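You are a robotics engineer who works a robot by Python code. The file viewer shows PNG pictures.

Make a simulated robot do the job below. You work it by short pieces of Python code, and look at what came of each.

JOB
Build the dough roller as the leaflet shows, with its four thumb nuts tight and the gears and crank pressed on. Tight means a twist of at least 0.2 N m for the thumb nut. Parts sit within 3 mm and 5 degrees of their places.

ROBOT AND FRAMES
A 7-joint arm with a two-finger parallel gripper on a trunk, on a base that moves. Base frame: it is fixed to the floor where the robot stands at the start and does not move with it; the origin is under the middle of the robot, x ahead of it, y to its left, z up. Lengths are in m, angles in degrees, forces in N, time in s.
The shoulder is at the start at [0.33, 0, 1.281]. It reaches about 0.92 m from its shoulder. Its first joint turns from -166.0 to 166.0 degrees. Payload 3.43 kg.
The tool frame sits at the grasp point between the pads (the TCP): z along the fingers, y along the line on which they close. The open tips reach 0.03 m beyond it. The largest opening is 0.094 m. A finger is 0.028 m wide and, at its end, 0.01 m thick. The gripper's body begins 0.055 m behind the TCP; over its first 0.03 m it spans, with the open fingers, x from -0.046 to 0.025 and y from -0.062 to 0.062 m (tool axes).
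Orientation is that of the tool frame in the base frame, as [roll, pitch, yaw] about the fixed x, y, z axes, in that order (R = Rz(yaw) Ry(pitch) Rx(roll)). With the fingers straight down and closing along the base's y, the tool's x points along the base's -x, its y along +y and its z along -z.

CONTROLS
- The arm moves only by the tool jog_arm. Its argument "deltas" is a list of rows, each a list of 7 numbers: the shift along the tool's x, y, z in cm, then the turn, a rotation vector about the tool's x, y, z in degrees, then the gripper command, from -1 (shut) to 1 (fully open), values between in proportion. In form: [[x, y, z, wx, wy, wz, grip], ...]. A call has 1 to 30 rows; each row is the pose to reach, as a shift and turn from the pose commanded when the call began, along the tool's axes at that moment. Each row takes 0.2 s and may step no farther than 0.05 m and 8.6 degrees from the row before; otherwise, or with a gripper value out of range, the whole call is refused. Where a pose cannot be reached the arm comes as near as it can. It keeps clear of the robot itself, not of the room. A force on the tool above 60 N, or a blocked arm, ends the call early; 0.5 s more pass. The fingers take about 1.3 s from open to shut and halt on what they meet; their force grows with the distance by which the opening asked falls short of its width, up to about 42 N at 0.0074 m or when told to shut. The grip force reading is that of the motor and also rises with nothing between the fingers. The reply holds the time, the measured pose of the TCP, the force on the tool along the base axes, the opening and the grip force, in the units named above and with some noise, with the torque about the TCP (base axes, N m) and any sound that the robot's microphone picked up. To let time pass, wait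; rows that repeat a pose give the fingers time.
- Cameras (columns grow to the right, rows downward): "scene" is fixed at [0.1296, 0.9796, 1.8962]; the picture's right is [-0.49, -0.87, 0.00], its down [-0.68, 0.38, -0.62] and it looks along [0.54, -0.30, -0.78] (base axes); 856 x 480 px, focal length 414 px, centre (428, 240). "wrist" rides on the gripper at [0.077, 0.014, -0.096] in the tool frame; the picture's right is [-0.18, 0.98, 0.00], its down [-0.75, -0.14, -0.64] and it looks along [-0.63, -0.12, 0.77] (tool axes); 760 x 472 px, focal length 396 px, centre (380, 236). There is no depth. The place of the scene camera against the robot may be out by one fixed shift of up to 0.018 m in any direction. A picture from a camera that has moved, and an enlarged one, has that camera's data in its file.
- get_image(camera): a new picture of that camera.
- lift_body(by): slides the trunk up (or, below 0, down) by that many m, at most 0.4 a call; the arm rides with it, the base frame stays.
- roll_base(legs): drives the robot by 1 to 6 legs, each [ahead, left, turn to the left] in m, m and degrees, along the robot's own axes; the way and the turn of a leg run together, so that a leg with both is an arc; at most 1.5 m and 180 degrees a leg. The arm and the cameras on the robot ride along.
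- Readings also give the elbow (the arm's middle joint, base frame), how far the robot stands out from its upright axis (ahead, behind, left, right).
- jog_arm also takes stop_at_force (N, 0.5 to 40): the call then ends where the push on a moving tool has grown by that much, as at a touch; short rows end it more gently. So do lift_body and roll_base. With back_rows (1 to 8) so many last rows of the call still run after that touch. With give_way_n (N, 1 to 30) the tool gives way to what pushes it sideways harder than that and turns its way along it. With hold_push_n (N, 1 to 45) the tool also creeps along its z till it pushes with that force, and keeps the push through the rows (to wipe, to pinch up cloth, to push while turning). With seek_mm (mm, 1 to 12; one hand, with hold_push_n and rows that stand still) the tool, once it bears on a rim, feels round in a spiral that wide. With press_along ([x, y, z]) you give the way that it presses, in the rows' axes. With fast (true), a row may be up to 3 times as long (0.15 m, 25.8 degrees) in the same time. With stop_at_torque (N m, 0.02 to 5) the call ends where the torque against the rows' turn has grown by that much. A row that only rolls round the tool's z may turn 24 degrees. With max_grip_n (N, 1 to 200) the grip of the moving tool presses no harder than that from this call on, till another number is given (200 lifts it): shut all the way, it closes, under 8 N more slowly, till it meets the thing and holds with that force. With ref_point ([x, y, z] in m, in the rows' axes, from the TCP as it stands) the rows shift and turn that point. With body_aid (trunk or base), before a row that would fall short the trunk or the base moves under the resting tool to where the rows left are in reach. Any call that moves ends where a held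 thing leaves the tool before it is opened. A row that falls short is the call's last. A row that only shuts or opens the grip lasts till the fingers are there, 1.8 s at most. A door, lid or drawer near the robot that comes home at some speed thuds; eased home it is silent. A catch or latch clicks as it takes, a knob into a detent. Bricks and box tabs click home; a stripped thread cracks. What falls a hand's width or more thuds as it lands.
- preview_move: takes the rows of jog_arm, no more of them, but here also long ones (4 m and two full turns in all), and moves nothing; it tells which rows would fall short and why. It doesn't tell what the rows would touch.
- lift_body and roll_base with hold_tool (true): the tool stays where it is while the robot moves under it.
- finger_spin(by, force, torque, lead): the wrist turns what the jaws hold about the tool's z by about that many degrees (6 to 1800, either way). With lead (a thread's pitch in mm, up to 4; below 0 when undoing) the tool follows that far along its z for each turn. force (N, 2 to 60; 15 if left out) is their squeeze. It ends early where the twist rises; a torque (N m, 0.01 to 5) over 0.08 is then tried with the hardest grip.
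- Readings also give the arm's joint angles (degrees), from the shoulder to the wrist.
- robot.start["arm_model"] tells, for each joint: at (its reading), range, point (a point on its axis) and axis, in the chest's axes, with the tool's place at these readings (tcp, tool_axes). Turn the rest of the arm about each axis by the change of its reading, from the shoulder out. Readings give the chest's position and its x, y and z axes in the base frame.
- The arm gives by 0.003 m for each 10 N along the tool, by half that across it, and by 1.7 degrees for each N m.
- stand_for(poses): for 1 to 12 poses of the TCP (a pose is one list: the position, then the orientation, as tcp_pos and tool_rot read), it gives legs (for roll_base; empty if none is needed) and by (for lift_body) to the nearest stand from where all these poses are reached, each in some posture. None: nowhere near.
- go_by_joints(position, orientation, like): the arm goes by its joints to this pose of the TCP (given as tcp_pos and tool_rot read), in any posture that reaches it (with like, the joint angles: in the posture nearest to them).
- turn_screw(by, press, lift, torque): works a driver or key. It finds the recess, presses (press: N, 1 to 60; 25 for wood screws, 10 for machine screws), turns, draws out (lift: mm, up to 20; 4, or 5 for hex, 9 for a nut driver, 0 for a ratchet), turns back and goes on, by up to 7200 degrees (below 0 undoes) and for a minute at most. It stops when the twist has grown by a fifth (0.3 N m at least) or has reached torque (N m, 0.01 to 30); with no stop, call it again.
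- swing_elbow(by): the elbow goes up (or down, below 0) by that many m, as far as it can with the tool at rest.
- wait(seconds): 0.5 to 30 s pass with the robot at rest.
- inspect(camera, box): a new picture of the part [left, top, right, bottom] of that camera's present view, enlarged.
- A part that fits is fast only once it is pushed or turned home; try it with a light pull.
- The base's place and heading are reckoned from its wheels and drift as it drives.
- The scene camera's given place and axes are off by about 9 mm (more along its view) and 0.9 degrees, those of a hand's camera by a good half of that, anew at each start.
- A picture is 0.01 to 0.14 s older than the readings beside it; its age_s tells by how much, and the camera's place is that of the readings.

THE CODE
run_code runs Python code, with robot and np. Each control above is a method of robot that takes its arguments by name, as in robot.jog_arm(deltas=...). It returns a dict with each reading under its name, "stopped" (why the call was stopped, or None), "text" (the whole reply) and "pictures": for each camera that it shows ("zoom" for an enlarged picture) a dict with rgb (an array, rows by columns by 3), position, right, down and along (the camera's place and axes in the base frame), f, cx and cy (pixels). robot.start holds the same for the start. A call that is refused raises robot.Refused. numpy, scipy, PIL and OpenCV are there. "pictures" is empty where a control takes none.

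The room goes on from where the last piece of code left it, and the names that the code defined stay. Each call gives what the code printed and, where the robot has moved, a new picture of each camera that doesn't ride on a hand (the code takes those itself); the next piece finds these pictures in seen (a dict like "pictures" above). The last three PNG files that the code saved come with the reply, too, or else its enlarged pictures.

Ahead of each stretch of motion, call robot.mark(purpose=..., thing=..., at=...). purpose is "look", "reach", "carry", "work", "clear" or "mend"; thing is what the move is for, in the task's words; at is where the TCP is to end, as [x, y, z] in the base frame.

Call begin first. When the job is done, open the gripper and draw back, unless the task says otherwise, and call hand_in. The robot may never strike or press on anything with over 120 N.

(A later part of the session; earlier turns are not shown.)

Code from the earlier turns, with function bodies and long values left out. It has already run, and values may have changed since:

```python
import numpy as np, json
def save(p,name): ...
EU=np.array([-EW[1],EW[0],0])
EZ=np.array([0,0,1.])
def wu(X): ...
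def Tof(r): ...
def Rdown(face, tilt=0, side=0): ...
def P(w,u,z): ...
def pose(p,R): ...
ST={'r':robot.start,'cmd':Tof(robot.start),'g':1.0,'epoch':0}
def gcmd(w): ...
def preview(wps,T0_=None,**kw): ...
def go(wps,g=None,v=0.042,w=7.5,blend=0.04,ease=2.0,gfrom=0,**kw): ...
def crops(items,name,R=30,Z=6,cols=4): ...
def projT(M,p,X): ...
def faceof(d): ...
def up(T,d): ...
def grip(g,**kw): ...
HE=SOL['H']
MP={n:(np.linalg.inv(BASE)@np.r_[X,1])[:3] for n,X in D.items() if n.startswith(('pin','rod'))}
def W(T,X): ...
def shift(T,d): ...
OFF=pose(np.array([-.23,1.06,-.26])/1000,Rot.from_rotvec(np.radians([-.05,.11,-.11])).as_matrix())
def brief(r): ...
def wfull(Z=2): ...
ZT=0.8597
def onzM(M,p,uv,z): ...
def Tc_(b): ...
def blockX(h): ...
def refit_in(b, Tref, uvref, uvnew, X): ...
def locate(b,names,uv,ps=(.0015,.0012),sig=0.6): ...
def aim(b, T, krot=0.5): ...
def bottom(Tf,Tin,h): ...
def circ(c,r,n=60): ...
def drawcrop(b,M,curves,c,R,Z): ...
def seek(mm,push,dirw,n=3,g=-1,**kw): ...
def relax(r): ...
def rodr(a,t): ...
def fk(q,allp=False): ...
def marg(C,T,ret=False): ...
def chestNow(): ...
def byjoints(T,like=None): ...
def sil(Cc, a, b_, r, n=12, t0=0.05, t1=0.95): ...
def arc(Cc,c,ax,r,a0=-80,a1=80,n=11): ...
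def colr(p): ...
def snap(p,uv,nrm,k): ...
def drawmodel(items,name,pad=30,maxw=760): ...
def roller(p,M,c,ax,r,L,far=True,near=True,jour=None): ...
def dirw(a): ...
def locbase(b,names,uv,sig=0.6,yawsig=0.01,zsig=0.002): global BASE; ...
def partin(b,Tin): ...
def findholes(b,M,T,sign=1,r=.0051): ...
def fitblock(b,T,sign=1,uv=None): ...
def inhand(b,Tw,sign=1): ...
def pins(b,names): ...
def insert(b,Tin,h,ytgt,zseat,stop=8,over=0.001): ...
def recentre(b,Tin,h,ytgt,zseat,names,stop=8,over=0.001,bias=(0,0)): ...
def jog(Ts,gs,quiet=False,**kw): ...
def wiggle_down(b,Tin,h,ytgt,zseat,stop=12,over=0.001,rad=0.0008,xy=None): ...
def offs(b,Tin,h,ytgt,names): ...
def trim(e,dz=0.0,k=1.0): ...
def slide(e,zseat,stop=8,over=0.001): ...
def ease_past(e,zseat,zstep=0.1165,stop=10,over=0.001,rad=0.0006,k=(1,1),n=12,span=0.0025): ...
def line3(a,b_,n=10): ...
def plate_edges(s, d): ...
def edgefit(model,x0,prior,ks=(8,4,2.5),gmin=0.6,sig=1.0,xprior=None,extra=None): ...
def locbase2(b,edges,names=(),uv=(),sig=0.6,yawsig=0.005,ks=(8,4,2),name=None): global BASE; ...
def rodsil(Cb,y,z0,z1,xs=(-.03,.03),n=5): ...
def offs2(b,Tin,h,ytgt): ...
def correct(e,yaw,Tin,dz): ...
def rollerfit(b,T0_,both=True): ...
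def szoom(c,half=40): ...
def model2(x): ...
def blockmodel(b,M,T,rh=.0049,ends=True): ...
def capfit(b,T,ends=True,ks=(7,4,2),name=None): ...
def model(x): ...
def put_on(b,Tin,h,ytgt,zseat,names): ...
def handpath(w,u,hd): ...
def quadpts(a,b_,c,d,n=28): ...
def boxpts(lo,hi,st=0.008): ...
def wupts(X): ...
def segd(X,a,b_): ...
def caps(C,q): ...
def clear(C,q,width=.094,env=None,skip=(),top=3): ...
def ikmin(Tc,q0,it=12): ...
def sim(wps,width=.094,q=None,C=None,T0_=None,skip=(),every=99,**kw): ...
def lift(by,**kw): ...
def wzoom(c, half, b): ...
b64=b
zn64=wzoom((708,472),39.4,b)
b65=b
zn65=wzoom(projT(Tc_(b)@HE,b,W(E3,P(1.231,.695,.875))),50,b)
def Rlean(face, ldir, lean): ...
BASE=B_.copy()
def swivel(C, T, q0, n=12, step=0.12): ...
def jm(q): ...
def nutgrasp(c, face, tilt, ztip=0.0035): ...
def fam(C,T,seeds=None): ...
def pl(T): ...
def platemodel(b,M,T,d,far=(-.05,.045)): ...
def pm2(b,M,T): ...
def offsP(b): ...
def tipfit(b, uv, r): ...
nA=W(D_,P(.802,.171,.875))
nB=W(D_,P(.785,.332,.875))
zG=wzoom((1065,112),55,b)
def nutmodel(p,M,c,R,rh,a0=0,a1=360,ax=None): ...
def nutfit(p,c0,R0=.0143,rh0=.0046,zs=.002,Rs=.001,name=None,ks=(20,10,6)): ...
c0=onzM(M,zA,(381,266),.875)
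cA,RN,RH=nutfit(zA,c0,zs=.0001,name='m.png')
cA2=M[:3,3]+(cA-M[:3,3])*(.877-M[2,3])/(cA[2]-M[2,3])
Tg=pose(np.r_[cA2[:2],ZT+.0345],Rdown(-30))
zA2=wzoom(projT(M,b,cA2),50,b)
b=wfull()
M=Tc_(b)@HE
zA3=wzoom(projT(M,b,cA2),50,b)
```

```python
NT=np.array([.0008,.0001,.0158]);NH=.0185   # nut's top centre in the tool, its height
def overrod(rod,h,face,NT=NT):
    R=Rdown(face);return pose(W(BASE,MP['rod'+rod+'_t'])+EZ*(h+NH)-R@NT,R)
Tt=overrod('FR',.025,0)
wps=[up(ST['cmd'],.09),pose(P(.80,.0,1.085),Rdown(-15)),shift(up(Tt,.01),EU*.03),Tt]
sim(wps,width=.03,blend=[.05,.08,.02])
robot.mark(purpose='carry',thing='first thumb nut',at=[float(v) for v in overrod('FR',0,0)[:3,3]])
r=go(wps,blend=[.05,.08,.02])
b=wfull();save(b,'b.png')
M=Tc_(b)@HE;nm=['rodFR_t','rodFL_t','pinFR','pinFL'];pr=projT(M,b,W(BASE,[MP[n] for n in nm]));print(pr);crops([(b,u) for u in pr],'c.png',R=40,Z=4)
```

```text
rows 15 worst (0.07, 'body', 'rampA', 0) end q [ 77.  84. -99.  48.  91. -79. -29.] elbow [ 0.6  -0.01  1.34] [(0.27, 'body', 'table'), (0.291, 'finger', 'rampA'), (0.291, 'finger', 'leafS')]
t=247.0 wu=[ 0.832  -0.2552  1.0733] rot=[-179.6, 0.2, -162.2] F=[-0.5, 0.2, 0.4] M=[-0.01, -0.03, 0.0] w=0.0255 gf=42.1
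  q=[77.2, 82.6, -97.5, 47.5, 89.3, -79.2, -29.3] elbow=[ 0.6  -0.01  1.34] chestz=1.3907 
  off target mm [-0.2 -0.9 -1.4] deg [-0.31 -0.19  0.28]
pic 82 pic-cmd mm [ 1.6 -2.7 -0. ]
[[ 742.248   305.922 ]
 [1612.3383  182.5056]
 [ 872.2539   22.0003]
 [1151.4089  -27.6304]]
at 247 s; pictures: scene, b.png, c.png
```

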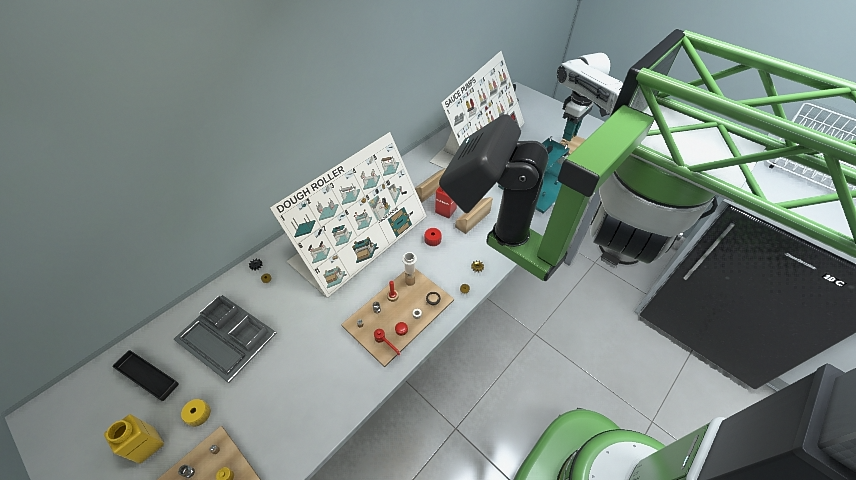

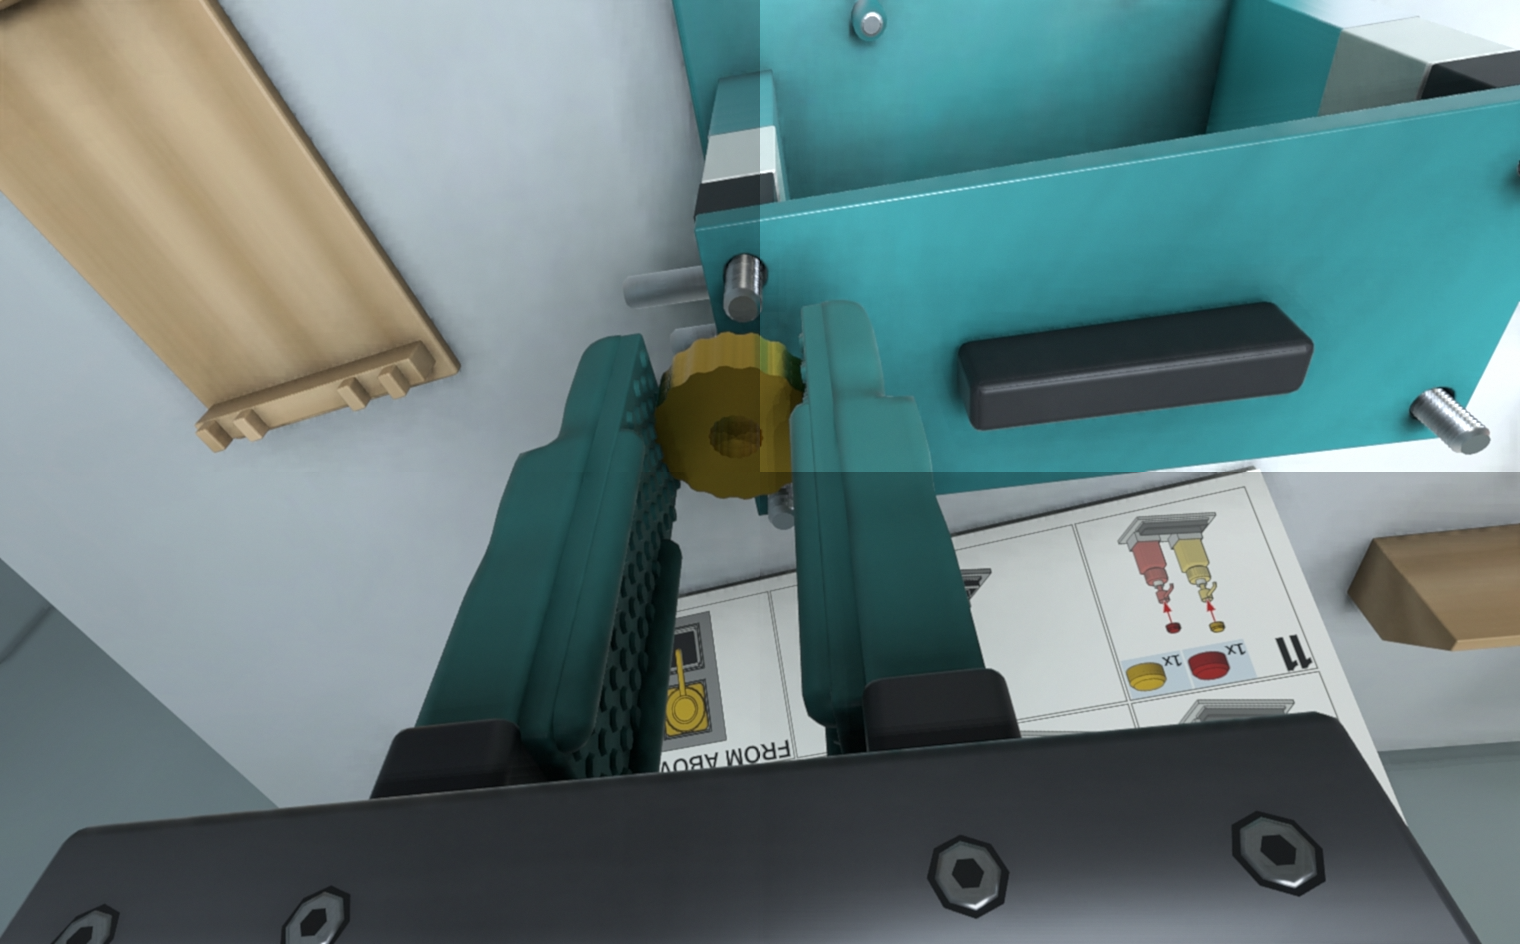

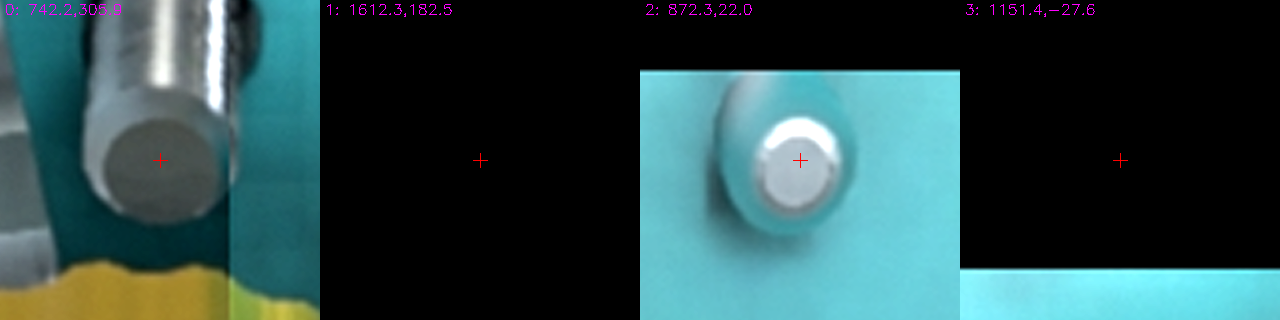

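```python
uv=[(742.4,308.3),tipfit(b,(1474,440),13),(871.5,24.0)];print(uv)
crops([(b,u) for u in uv],'c.png',R=30,Z=6)
locbase(b,['rodFR_t','rodBL_t','pinFR'],uv,sig=[.4,1,.8],yawsig=.003)
def nutoff(b,rod,NT=None):
    NT=globals()['NT'] if NT is None else NT
    c=W(np.linalg.inv(BASE),W(b['Tf'],NT+[0,0,NH]))-MP['rod'+rod+'_t'];print('nut bottom - rod tip mm',(c*1000).round(2),'axis',np.degrees(BASE[:3,:3].T@b['Tf'][:3,2])[:2].round(2));return c
e=nutoff(b,'FR')
```

```text
[(742.4, 308.3), array([1474.3629,  443.0771]), (871.5, 24.0)]
res [-0.2  0.1 -0.2 -0.1  0.7 -0.1  0.   0.   0.1  0.1  0.2  0.2] base moved mm [ 0.41 -0.03  0.17] yaw 0.02 -> [ 0.8634 -0.1736  0.8784] -0.91
nut bottom - rod tip mm [-0.38 -0.13 24.83] axis [ 0.11 -0.29]
at 247 s; pictures: c.png
```

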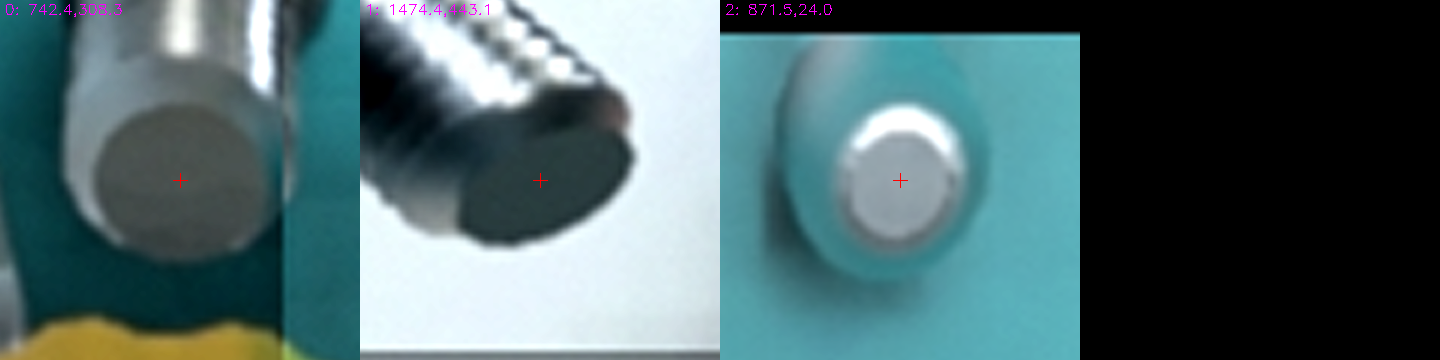

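```python
T2=shift(ST['cmd'],-e[0]*BASE[:3,0]-e[1]*BASE[:3,1])
ds=np.r_[.004,.009,.014,.019,.022,np.arange(.024,.036,.0015)]
Ts=[up(T2,-d) for d in ds];z0=T2[2,3]
r=jog(Ts,[-1]*len(Ts),stop_at_force=4)
b=wfull();print('nut bottom below tip mm',(z0-ST['cmd'][2,3]-e[2])*1000);save(b,'b.png')
```

```text
t=249.9 wu=[ 0.8317 -0.2561  1.04  ] rot=[-179.5, 0.0, -162.4] F=[-2.3, -1.3, -0.2] M=[-0.03, 0.01, 0.01] w=0.0255 gf=41.9
  q=[75.2, 79.5, -97.5, 43.2, 87.7, -77.0, -31.1] elbow=[0.61 0.   1.32] chestz=1.3907 
  off target mm [-0.9 -2.  -0.2] deg [-0.46 -0.03  0.08]
pic 83 pic-cmd mm [-0.4 -2.2  0.5]
nut bottom below tip mm 9.666763886513664
at 250 s; pictures: scene, b.png
```

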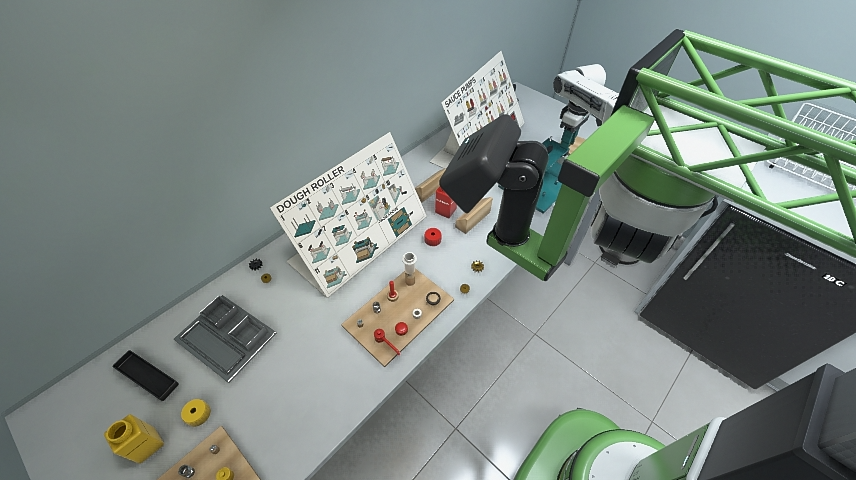

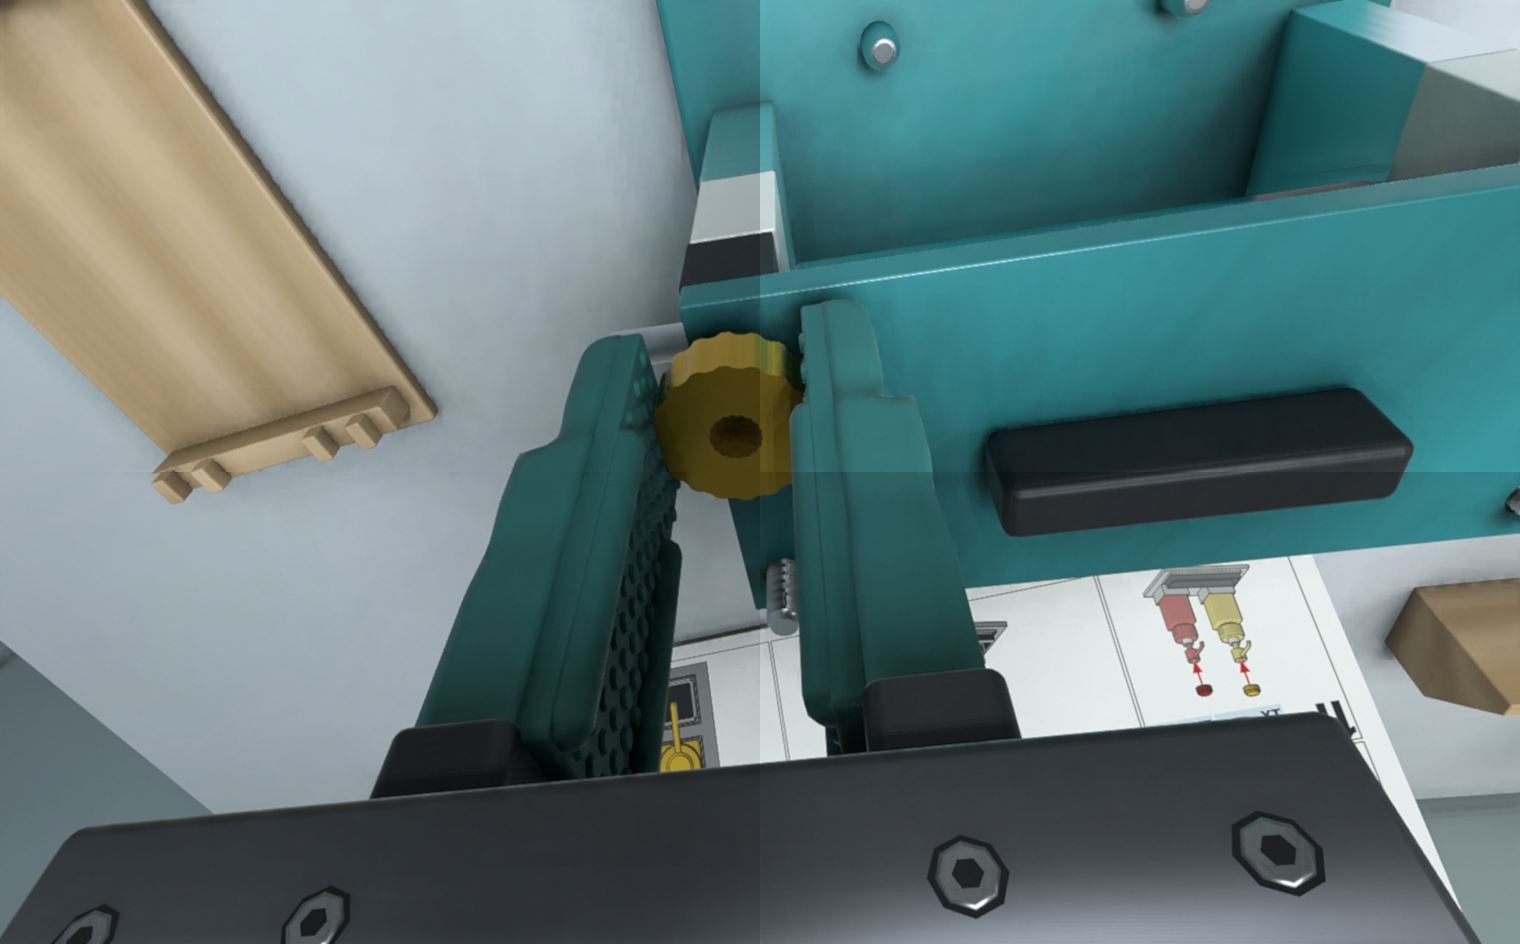

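```python
F=np.array(r['contact_force']);T2=shift(ST['cmd'],np.r_[F[:2],0]*.00013)
Ts=[up(T2,-d) for d in np.arange(.001,.0085,.001)]
r=jog(Ts,[-1]*len(Ts),stop_at_force=4)
b=wfull();print('nut bottom below tip mm',(z0-ST['cmd'][2,3]-e[2])*1000)
r=robot.wait(seconds=.5);ST['r']=r;brief(r)
```

```text
t=251.4 wu=[ 0.8316 -0.2556  1.0362] rot=[-179.8, 0.1, -162.5] F=[-2.0, -0.4, -0.3] M=[0.01, 0.04, -0.02] w=0.0255 gf=42.3
  q=[74.7, 79.1, -97.3, 42.0, 87.7, -76.8, -31.8] elbow=[0.61 0.   1.32] chestz=1.3907 ["stopped in row 5: the force on the tool changed by as much as was asked; the commanded pose now lies on the row's line, as far along as the tool got"]
  off target mm [-0.7 -1.3  4. ] deg [-0.15 -0.04 -0.02]
pic 84 pic-cmd mm [-0.6 -2.2  1.5]
nut bottom below tip mm 13.71676388651355
t=251.9 wu=[ 0.8316 -0.2556  1.0362] rot=[-179.8, 0.1, -162.5] F=[-2.1, -0.6, 0.2] M=[0.03, 0.08, -0.01] w=0.0255 gf=42.4
  q=[74.7, 79.1, -97.3, 42.0, 87.7, -76.8, -31.8] elbow=[0.61 0.   1.32] chestz=1.3907 ['mean force: [-2.38, -0.97, 0.22]']
at 252 s; pictures: scene, 669_zoom.png, 670_zoom.png, 671_zoom.png
```

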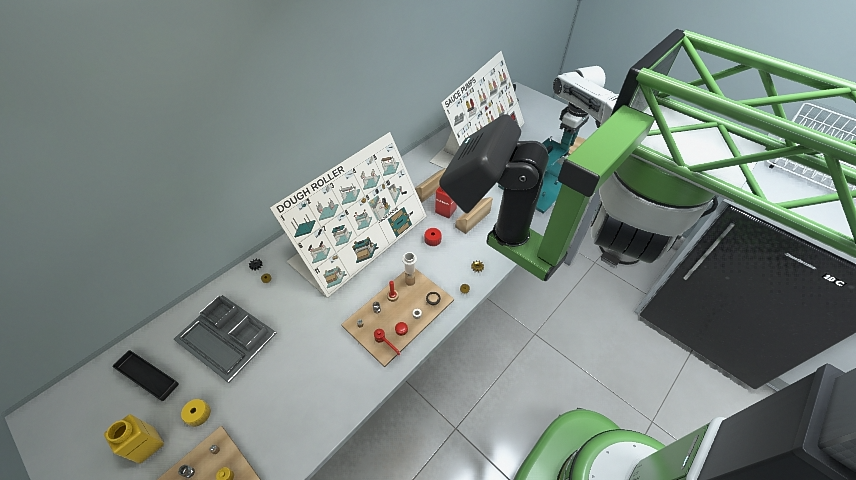

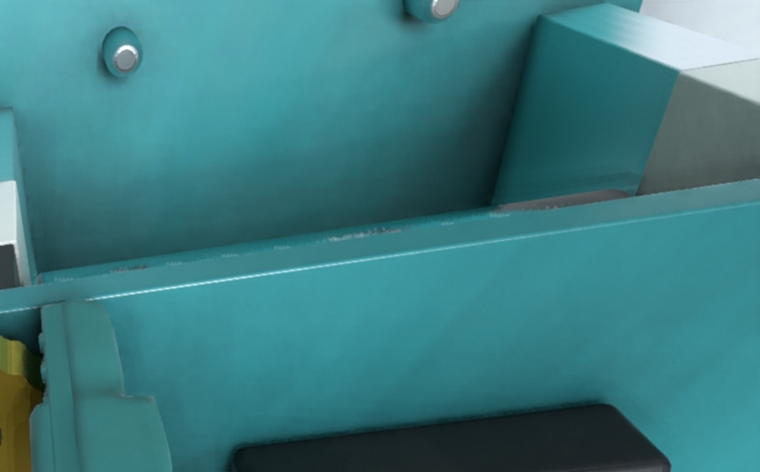

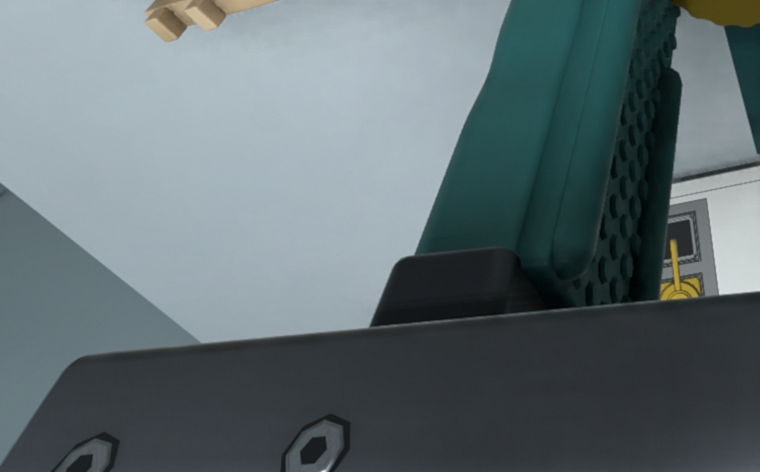

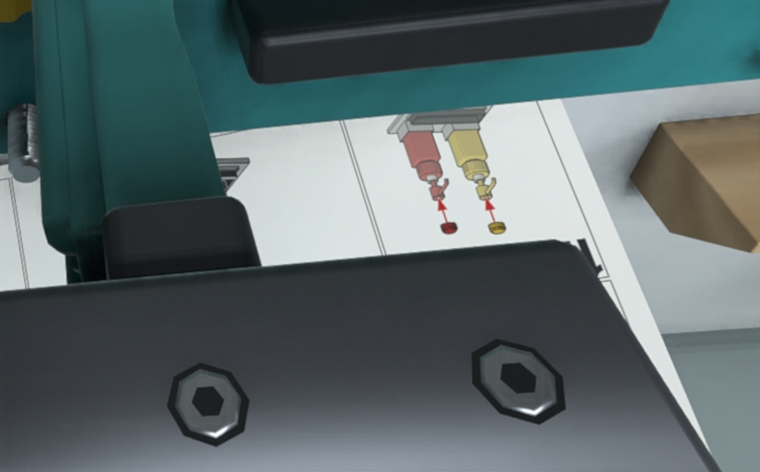

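```python
robot.mark(purpose='work',thing='first thumb nut',at=[float(v) for v in ST['cmd'][:3,3]-EZ*.003])
T2=shift(ST['cmd'],np.array([-2.38,-.97,0])*.0002)
r=jog([T2],[-1])
def spin(by=1800,torque=.3,force=15,lead=1.25):
    z=Tof(ST['r'])[2,3];r=robot.finger_spin(by=by,force=force,torque=torque,lead=lead);ST['r']=r;ST['cmd']=Tof(r)@OFF;ST['g']=gcmd(r['gripper_width']);brief(r)
    print('sank mm',round((z-Tof(r)[2,3])*1000,1),'facing',faceof(-ST['cmd'][:3,0]).round(1));return r
r=spin()
b=wfull();save(b,'b.png')
```

```text
t=252.2 wu=[ 0.8316 -0.2556  1.0362] rot=[-179.7, 0.0, -162.2] F=[2.1, -2.6, -1.7] M=[-0.04, 0.06, -0.01] w=0.0255 gf=42.4
  q=[75.1, 79.1, -97.4, 42.7, 87.6, -76.8, -31.5] elbow=[0.61 0.   1.32] chestz=1.3906 
  off target mm [-0.2 -1.3  0. ] deg [-0.27  0.03  0.28]
t=322.2 wu=[ 0.8312 -0.2556  1.0334] rot=[180.0, 0.6, 17.1] F=[0.2, 0.6, 0.3] M=[0.01, 0.01, -0.02] w=0.0404 gf=0.1
  q=[57.5, 70.7, -26.2, 16.1, 24.2, -85.5, 130.1] elbow=[0.69 0.05 1.3 ] chestz=1.3907 ['mean force: [0.11, -0.38, -0.84]', 'fingers rolled: 1080.0', 'strokes: 8']
sank mm 2.8 facing 179.6
pic 85 pic-cmd mm [0.9 0.6 0. ]
at 322 s; pictures: scene, b.png
```

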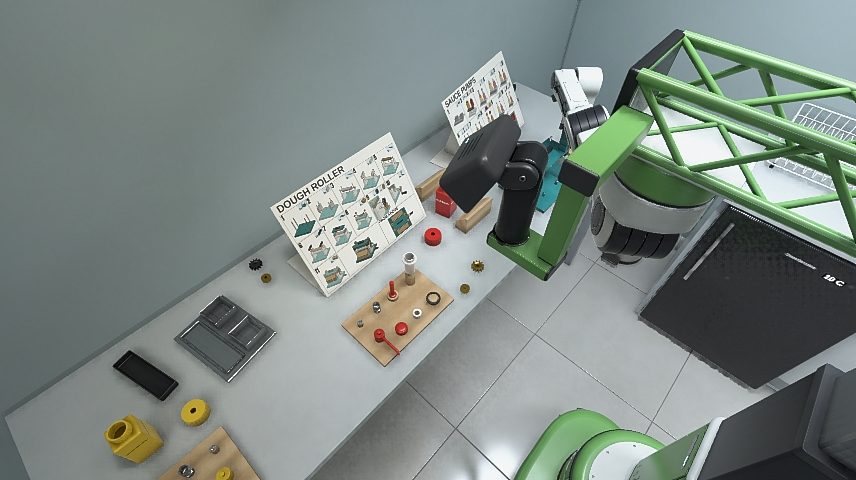

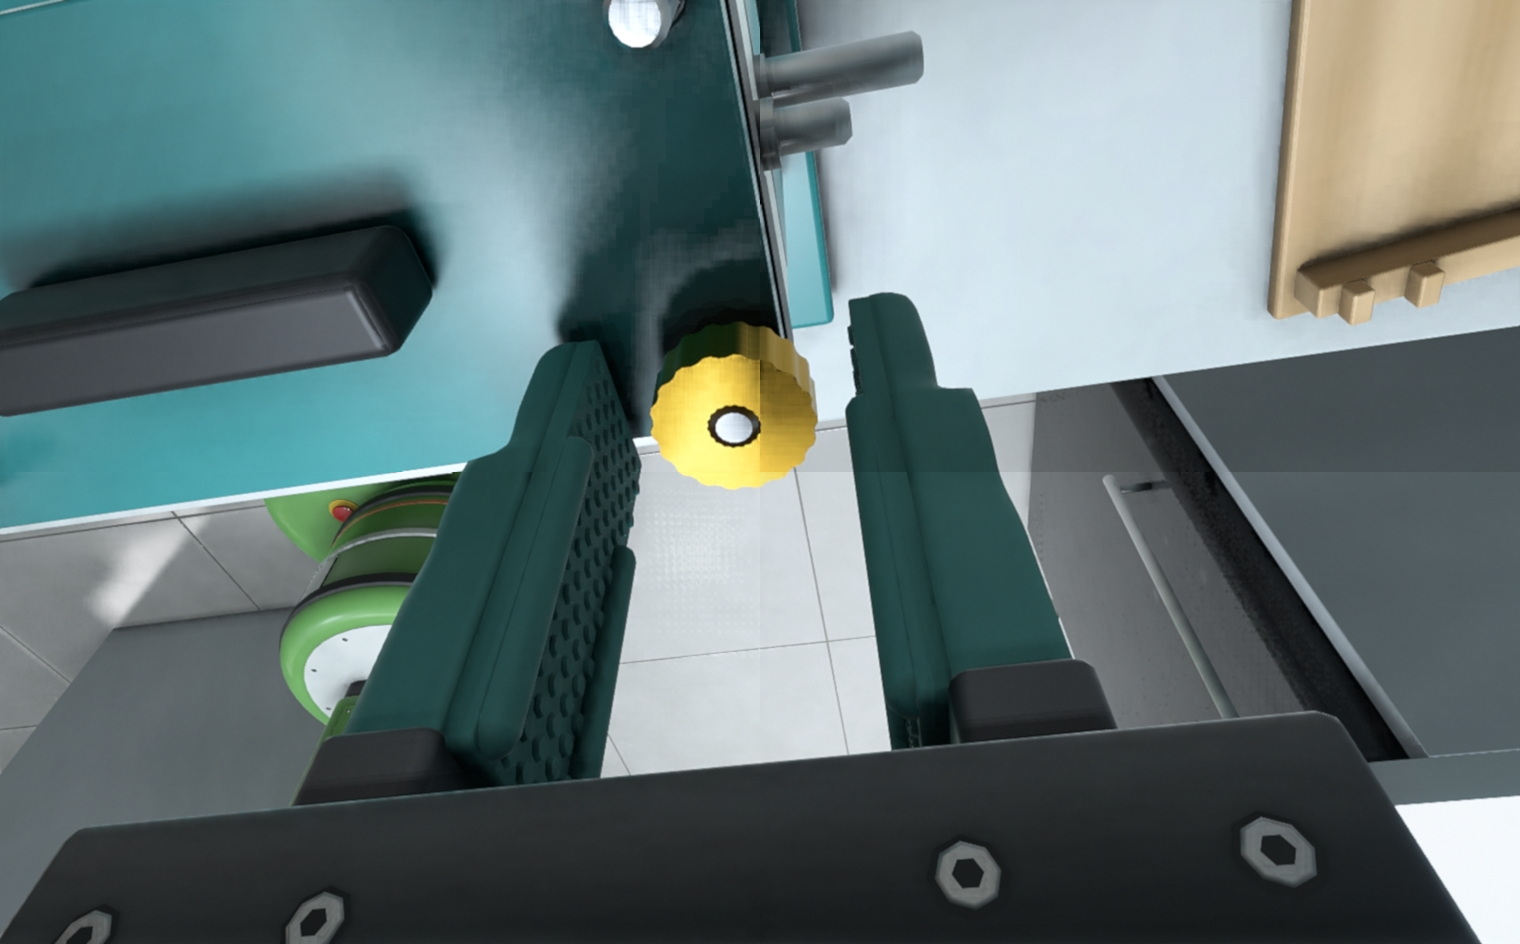

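```python
print(r['text']);print({k:v for k,v in r.items() if k not in('text','pictures')})
zz=wzoom((735,415),50,b);save(zz,'z.png')
```

```text
time: 322.2
tcp_pos: [0.8696, 0.0082, 1.0334]
tool_rot: [180.0, 0.6, 17.1]
contact_force: [0.2, 0.6, 0.3]
mean force: [0.11, -0.38, -0.84]
torque: [0.01, 0.01, -0.02]
gripper_width: 0.0404
grasp_force: 0.1
joint angles: [57.5, 70.7, -26.2, 16.1, 24.2, -85.5, 130.1]
elbow: [0.6426, 0.2544, 1.3003]
trunk travel left (down, up): [-0.586, 0.024]
robot x, y, heading: [0.0385, 0.3749, 17.5]
stands out: [0.787, 0.45, 0.326, 0.648]
chest position: [0.3552, 0.4727, 1.3907]
chest axes: [[0.9534, 0.3016, -0.0002], [-0.3016, 0.9534, 0.0001], [0.0002, -0.0001, 1.0]]
fingers rolled: 1080.0
strokes: 8
{'stopped': None, 'time': 322.2, 'tcp_pos': [0.8696, 0.0082, 1.0334], 'tool_rot': [180.0, 0.6, 17.1], 'contact_force': [0.2, 0.6, 0.3], 'mean force': [0.11, -0.38, -0.84], 'torque': [0.01, 0.01, -0.02], 'gripper_width': 0.0404, 'grasp_force': 0.1, 'joint angles': [57.5, 70.7, -26.2, 16.1, 24.2, -85.5, 130.1], 'elbow': [0.6426, 0.2544, 1.3003], 'trunk travel left (down, up)': [-0.586, 0.024], 'robot x, y, heading': [0.0385, 0.3749, 17.5], 'stands out': [0.787, 0.45, 0.326, 0.648], 'chest position': [0.3552, 0.4727, 1.3907], 'chest axes': [[0.9534, 0.3016, -0.0002], [-0.3016, 0.9534, 0.0001], [0.0002, -0.0001, 1.0]], 'fingers rolled': 1080.0, 'strokes': 8}
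at 322 s; pictures: z.png
```

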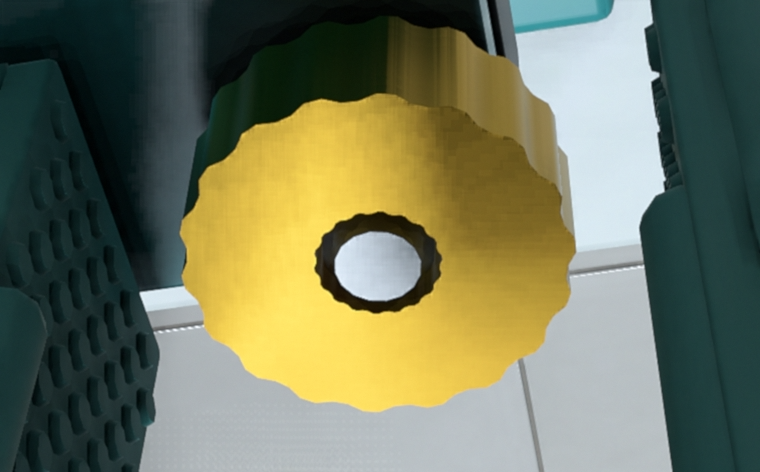

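```python
r=spin(720);print(r['stopped'])
b=wfull();save(b,'b.png')
```

```text
t=371.6 wu=[ 0.8329 -0.2547  1.0332] rot=[-179.9, 0.6, 116.1] F=[-0.6, 0.6, -0.1] M=[0.01, 0.01, -0.01] w=0.0403 gf=0.1
  q=[60.2, 66.1, -28.2, 26.8, 25.1, -89.7, 33.4] elbow=[0.67 0.05 1.27] chestz=1.3906 ['mean force: [-0.87, 0.62, -0.09]', 'fingers rolled: 256.0', 'strokes: 5', 'stopped: the twist at the wrist rose to the torque asked for']
sank mm 0.2 facing -81.4
the twist at the wrist rose to the torque asked for
pic 86 pic-cmd mm [-0.3 -2.  -0.2]
at 372 s; pictures: scene, b.png
```

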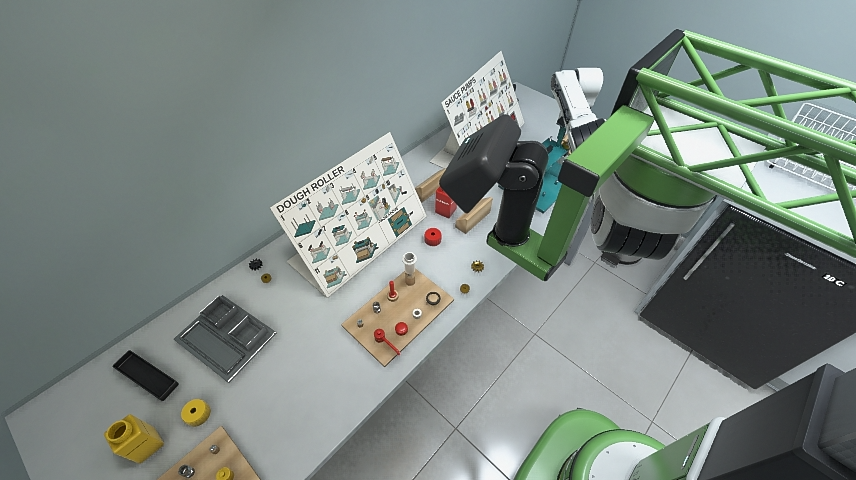

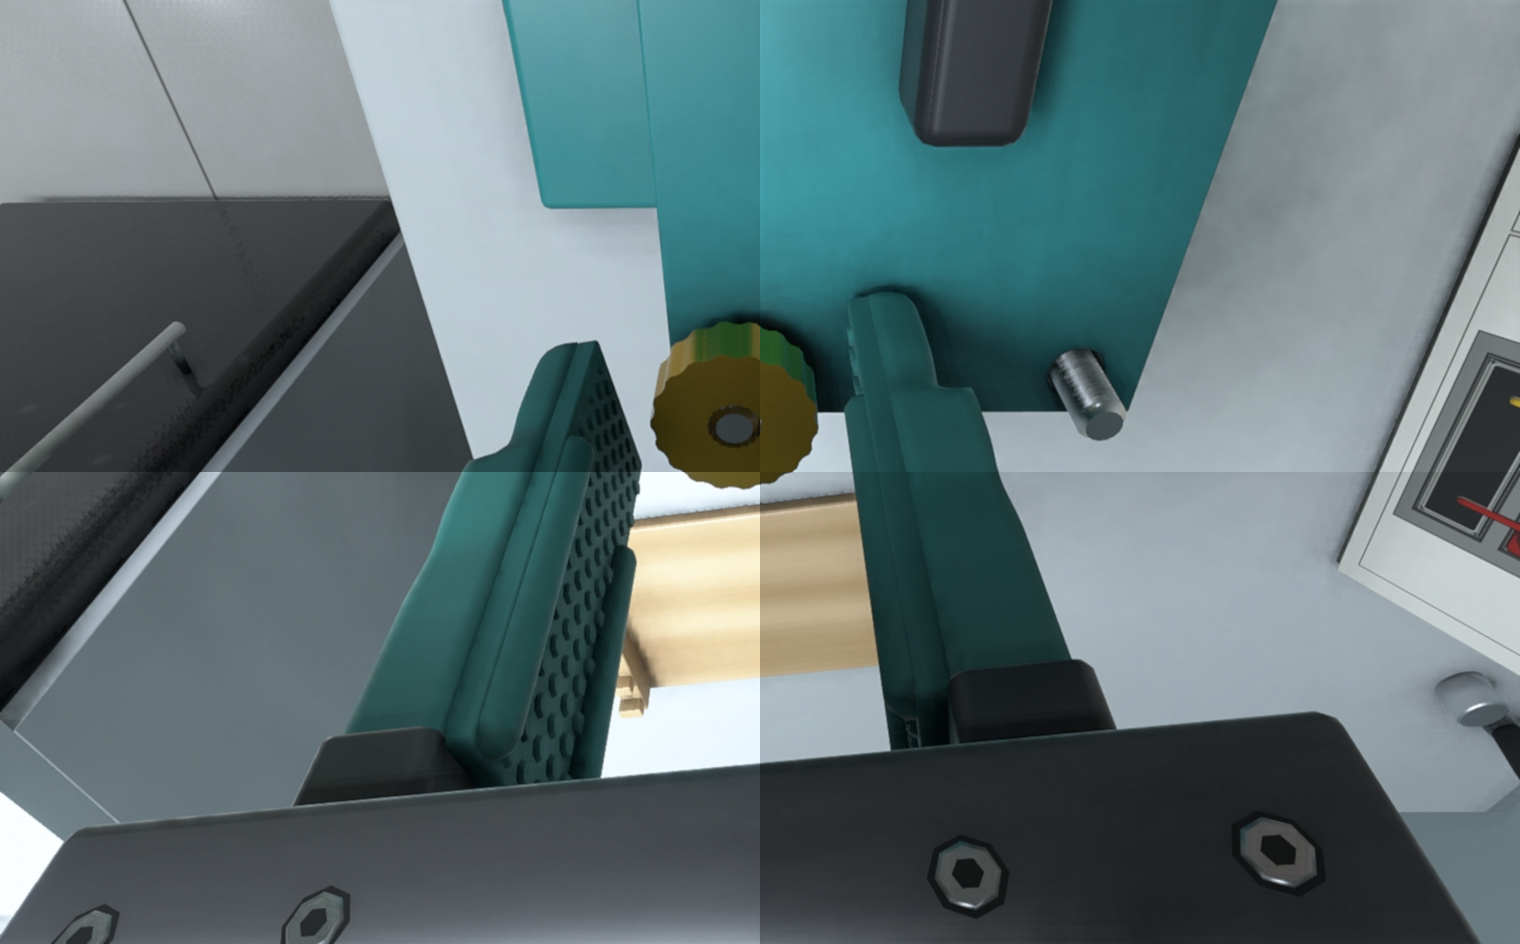

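```python
M=Tc_(b)@HE;print(projT(M,b,W(BASE,[MP['rodBR_t'],MP['rodFR_t']])),tipfit(b,(1103,424),15),tipfit(b,(734,428),14))
sh=cA2-nA;print(wu(sh))
nB2=nB+np.r_[sh[:2],0]
Tg=pose(np.r_[nB2[:2],ZT+.0345],Rdown(-30))
wps=[up(ST['cmd'],.05),pose(P(.83,-.02,1.085),Rdown(-55)),pose(P(.80,.25,1.0),Rdown(-35)),up(Tg,.045)]
sim(wps,width=.045,blend=[.025,.08,.06],every=2)
preview(wps,blend=[.025,.08,.06]);
```

```text
[[1095.2115  423.0597]
 [ 723.3287  425.714 ]] [1103.5636  425.2937] [733.673  428.0851]
[ 0.0003 -0.      0.0026]
1 [ 61.  64. -25.  38.  22. -99.  35.] 0.0 [(0.269, 'body', 'table'), (0.272, 'finger', 'leafS'), (0.292, 'cam', 'table')]
3 [  61.   49.  -22.   71.   18. -115.   33.] 0.009 [(0.228, 'finger', 'rampA'), (0.251, 'upper', 'table'), (0.255, 'elbow', 'table')]
4 [  62.   44.  -25.   82.   20. -115.   34.] 0.043 [(0.203, 'finger', 'rampA'), (0.225, 'upper', 'table'), (0.229, 'elbow', 'table')]
5 [  67.   40.  -33.   93.   25. -115.   37.] 0.068 [(0.177, 'finger', 'rampA'), (0.203, 'finger', 'rampA'), (0.207, 'upper', 'table')]
6 [  77.   40.  -49.  103.   37. -115.   46.] 0.07 [(0.15, 'finger', 'rampA'), (0.172, 'finger', 'rampA'), (0.173, 'finger', 'ketchup')]
7 [  88.   45.  -69.  112.   50. -115.   58.] 0.034 [(0.131, 'finger', 'rampA'), (0.156, 'finger', 'ketchup'), (0.157, 'finger', 'rampA')]
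8 [  93.   48.  -80.  118.   55. -115.   64.] 0.005 [(0.123, 'finger', 'rampA'), (0.149, 'finger', 'ketchup'), (0.149, 'finger', 'rampA')]
9 [  94.   47.  -85.  123.   54. -115.   67.] 0.001 [(0.115, 'finger', 'rampA'), (0.142, 'finger', 'rampA'), (0.145, 'finger', 'ketchup')]
11 [  95.   43.  -96.  131.   49. -115.   71.] 0.0 [(0.101, 'finger', 'rampA'), (0.131, 'finger', 'rampA'), (0.147, 'body', 'ketchup')]
13 [  94.   39. -107.  135.   42. -114.   74.] 0.0 [(0.113, 'body', 'pumpparts'), (0.117, 'finger', 'pumpparts'), (0.118, 'cam', 'pumpparts')]
15 [  93.   36. -120.  135.   33. -111.   77.] 0.0 [(0.033, 'body', 'pumpparts'), (0.045, 'finger', 'pumpparts'), (0.06, 'cam', 'pumpparts')]
17 [  92.   35. -126.  133.   29. -108.   79.] 0.0 [(0.004, 'body', 'pumpparts'), (0.011, 'finger', 'pumpparts'), (0.045, 'cam', 'pumpparts')]
rows 18 worst (0.004, 'body', 'pumpparts', 17) end q [  92.   35. -126.  133.   29. -108.   79.] elbow [0.5  0.15 1.07] [(0.004, 'body', 'pumpparts'), (0.011, 'finger', 'pumpparts'), (0.045, 'cam', 'pumpparts')]
18 every row is in reach
at 372 s; pictures: scene
```

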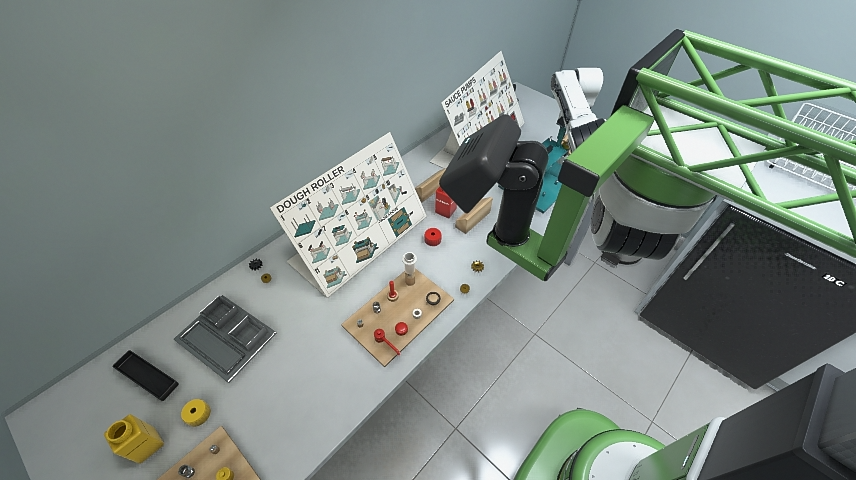

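```python
C=chestNow();Tg=pose(np.r_[nB2[:2],ZT+.0345],Rdown(-60))
Ta=shift(up(ST['cmd'],.055),EU*.01)
qa,_=ikmin(np.linalg.inv(C)@Ta,ST['r']['joint angles'])
def jpath(qa,qb,width=.045,n=9,C=None,**kw):
    C=chestNow() if C is None else C
    for s in np.linspace(0,1,n):
        q=qa+(qb-qa)*s;T=C@fk(q);print(wu(T[:3,3]).round(3),round(faceof(-T[:3,0])),'lean',round(np.degrees(np.arccos(-T[2,2]))),'elbow',wu(W(C,fk(q,True)[1][3])).round(2),clear(C,q,width,top=2,**kw))
Tb=up(Tg,.075)
for q in swivel(C,Tb,[90,67,-120,130,50,-80,110],4,.2): print(q.round(0),jm(q).round(0),wu(W(C,fk(q,True)[1][3])).round(2))
qb=swivel(C,Tb,[90,67,-120,130,50,-80,110],1,.2)[0]
jpath(qa,qb)
```

```text
[  76.   58. -125.  139.   44.  -94.  131.] 8.0 [0.59 0.06 1.18]
[  79.   52. -124.  138.   42. -100.  126.] 9.0 [0.56 0.07 1.15]
[  83.   45. -123.  138.   38. -105.  121.] 9.0 [0.54 0.1  1.12]
[  87.   39. -122.  137.   35. -110.  115.] 5.0 [0.52 0.13 1.09]
[  91.   33. -122.  137.   30. -114.  109.] 1.0 [0.51 0.16 1.07]
[  72.   65. -127.  139.   46.  -88.  136.] 8.0 [0.61 0.04 1.21]
[  68.   71. -129.  139.   48.  -81.  141.] 8.0 [0.64 0.04 1.25]
[  64.   78. -132.  139.   48.  -75.  146.] 8.0 [0.66 0.04 1.29]
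[  59.   83. -136.  139.   49.  -68.  151.] 8.0 [0.69 0.04 1.32]
[ 0.834 -0.245  1.088] -81 lean 0 elbow [0.66 0.05 1.25] [(0.278, 'finger', 'leafS'), (0.283, 'body', 'table')]
[ 0.879 -0.24   1.133] -83 lean 12 elbow [0.66 0.05 1.25] [(0.26, 'finger', 'leafS'), (0.278, 'body', 'leafS')]
[ 0.931 -0.202  1.159] -83 lean 21 elbow [0.65 0.05 1.24] [(0.223, 'finger', 'leafS'), (0.24, 'body', 'leafS')]
[ 0.976 -0.136  1.159] -80 lean 26 elbow [0.64 0.05 1.23] [(0.175, 'finger', 'leafS'), (0.194, 'body', 'leafS')]
[ 1.003 -0.049  1.133] -76 lean 28 elbow [0.64 0.05 1.22] [(0.127, 'finger', 'leafS'), (0.161, 'body', 'leafS')]
[1.    0.052 1.089] -72 lean 26 elbow [0.63 0.05 1.21] [(0.08, 'finger', 'ketchup'), (0.086, 'finger', 'ketchup')]
[0.961 0.157 1.037] -67 lean 21 elbow [0.61 0.05 1.2 ] [(0.025, 'finger', 'ketchup'), (0.052, 'finger', 'ketchup')]
[0.885 0.255 0.993] -63 lean 12 elbow [0.6  0.05 1.19] [(0.065, 'cam', 'pumpparts'), (0.083, 'finger', 'rampA')]
code139:7: RuntimeWarning: invalid value encountered in arccos
  q=qa+(qb-qa)*s;T=C@fk(q);print(wu(T[:3,3]).round(3),round(faceof(-T[:3,0])),'lean',round(np.degrees(np.arccos(-T[2,2]))),'elbow',wu(W(C,fk(q,True)[1][3])).round(2),clear(C,q,width,top=2,**kw))
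Traceback (most recent call last):
  File "code139", line 11, in <module>
    jpath(qa,qb)
    ~~~~~^^^^^^^
  File "code139", line 7, in jpath
    q=qa+(qb-qa)*s;T=C@fk(q);print(wu(T[:3,3]).round(3),round(faceof(-T[:3,0])),'lean',round(np.degrees(np.arccos(-T[2,2]))),'elbow',wu(W(C,fk(q,True)[1][3])).round(2),clear(C,q,width,top=2,**kw))
                                                                                       ~~~~~^^^^^^^^^^^^^^^^^^^^^^^^^^^^^^^^
ValueError: cannot convert float NaN to integer
at 372 s; pictures: none, as the robot has not moved
```

```python
wps=[up(ST['cmd'],.05),pose(P(.83,-.02,1.085),Rdown(-70)),pose(P(.795,.26,.99),Rdown(-62)),up(Tg,.045)]
pr=preview(wps,blend=[.025,.08,.06])
robot.mark(purpose='reach',thing='second thumb nut',at=[float(v) for v in Tg[:3,3]])
if 'every row' in pr['text']:
    r=go(wps,g=gcmd(.046),blend=[.025,.08,.06])
    b=wfull();save(b,'b.png')
```

```text
18 every row is in reach
t=376.4 wu=[0.7772 0.3382 0.937 ] rot=[-179.9, 0.1, 137.6] F=[-0.2, -0.8, 0.0] M=[0.03, -0.02, 0.02] w=0.0466 gf=0.1
  q=[82.5, 47.8, -127.2, 133.7, 36.6, -98.3, 121.8] elbow=[0.55 0.09 1.12] chestz=1.392 
  off target mm [ 0.5 -0.5 -1.9] deg [-0.03  0.04  0.08]
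pic 87 pic-cmd mm [ 0.8 -1.3 -1.2]
at 376 s; pictures: scene, b.png
```

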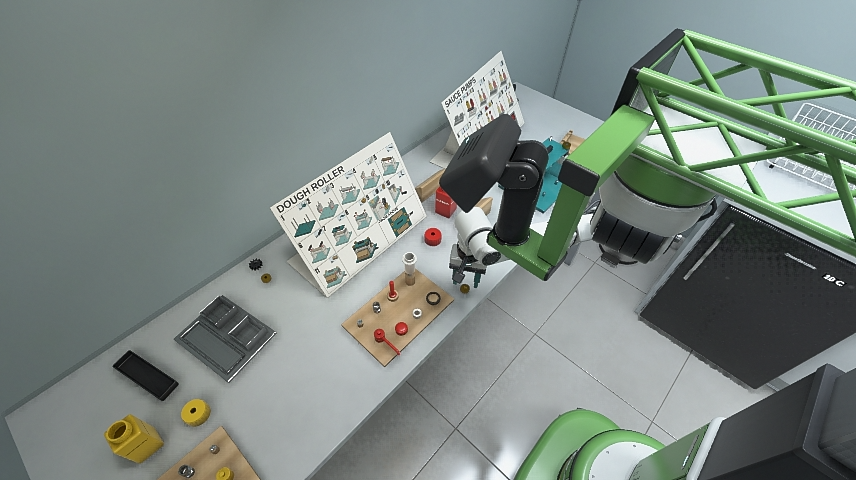

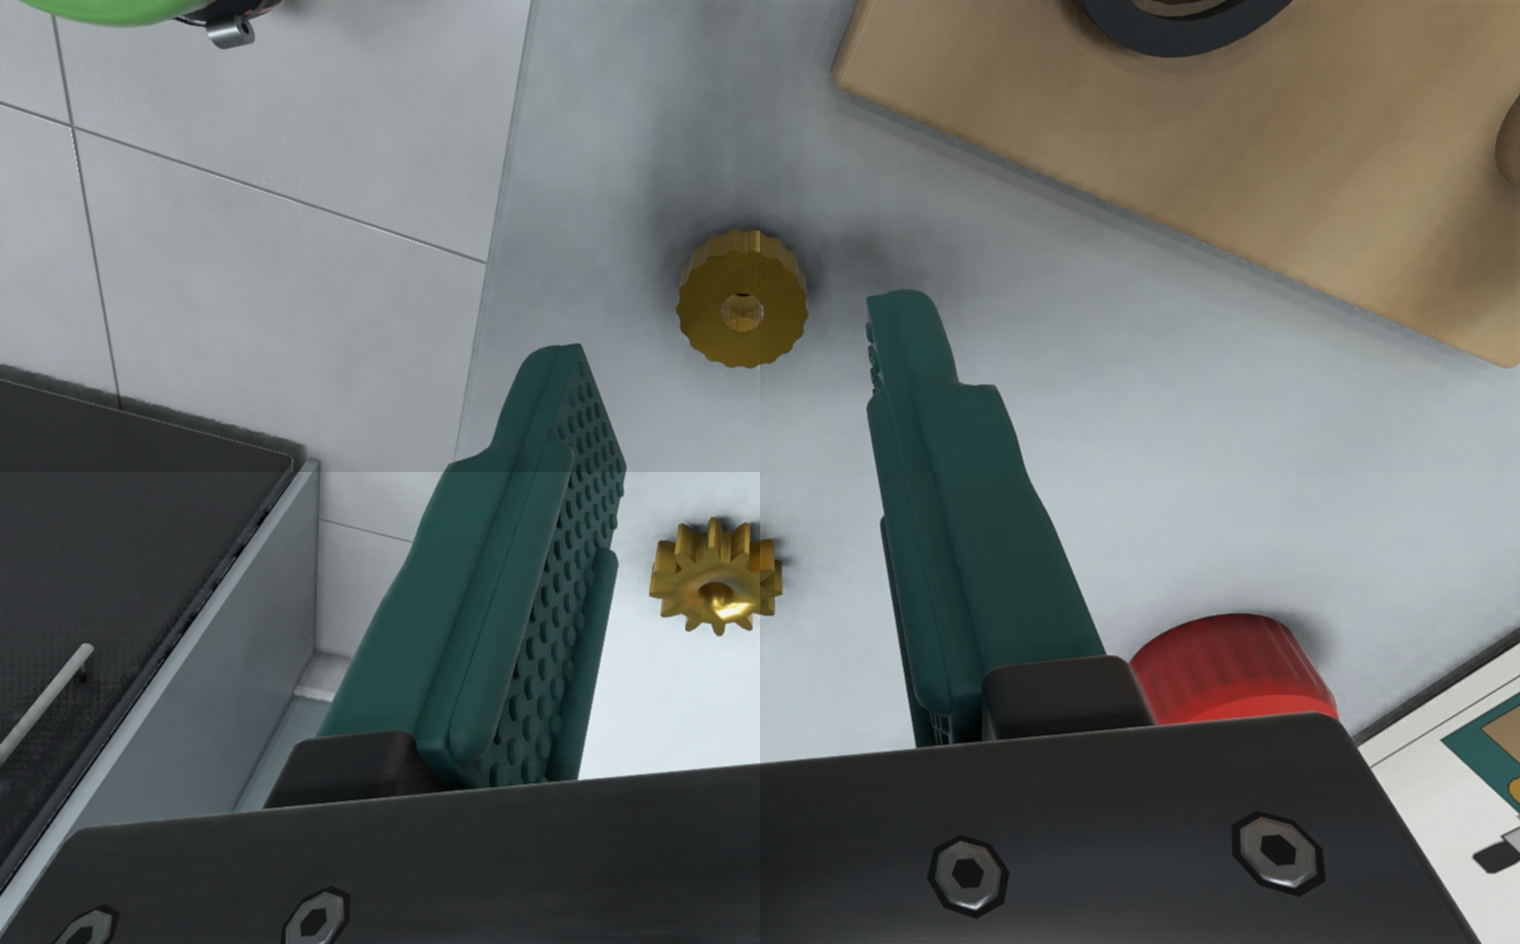

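```python
def seenut(b,c,half=45,R=.01352,name='m.png',zs=.003,ks=(24,12,6)):
    M=Tc_(b)@HE;p=wzoom(projT(M,b,c),half,b);c,_,_=nutfit(p,c,R0=R,rh0=.00438,zs=zs,Rs=.00001,name=name,ks=ks);b['zn']=p
    print('  in tool',(W(np.linalg.inv(Tc_(b)),c)*1000).round(2));return c
M=Tc_(b)@HE;c=seenut(b,onzM(M,b,(742.5,312.5),.877));zG2=wzoom((716,578),40,b)
Tg=pose(c+EZ*.0172,Rdown(-60))
r=go([up(Tg,.02),Tg],v=.02,blend=.01,stop_at_force=10)
b=wfull();c=seenut(b,c,50)
ct=W(np.linalg.inv(Tc_(b)),c)
```

```text
edgefit n 137 median |res| 0.88 >2px 0
nut [0.7783 0.3373 0.8772] R [13.52  4.41] sd [0.13 0.19 0.42 0.01 0.03]
  in tool [-1.87 -0.26 61.98]
t=378.7 wu=[0.7777 0.3364 0.8927] rot=[-179.9, 0.1, 137.6] F=[-0.5, -0.5, 0.1] M=[-0.01, -0.02, -0.01] w=0.0466 gf=0.1
  q=[83.1, 47.1, -131.4, 127.3, 33.3, -91.7, 120.1] elbow=[0.54 0.09 1.12] chestz=1.3922 
  off target mm [ 0.4 -0.5 -1.5] deg [-0.03  0.04  0.08]
pic 88 pic-cmd mm [ 0.5 -0.6 -1.2]
edgefit n 137 median |res| 0.9 >2px 4
nut [0.7784 0.3379 0.8767] R [13.52  4.41] sd [0.15 0.2  0.32 0.01 0.03]
  in tool [ 0.45  0.41 17.74]
at 379 s; pictures: scene, m.png
```

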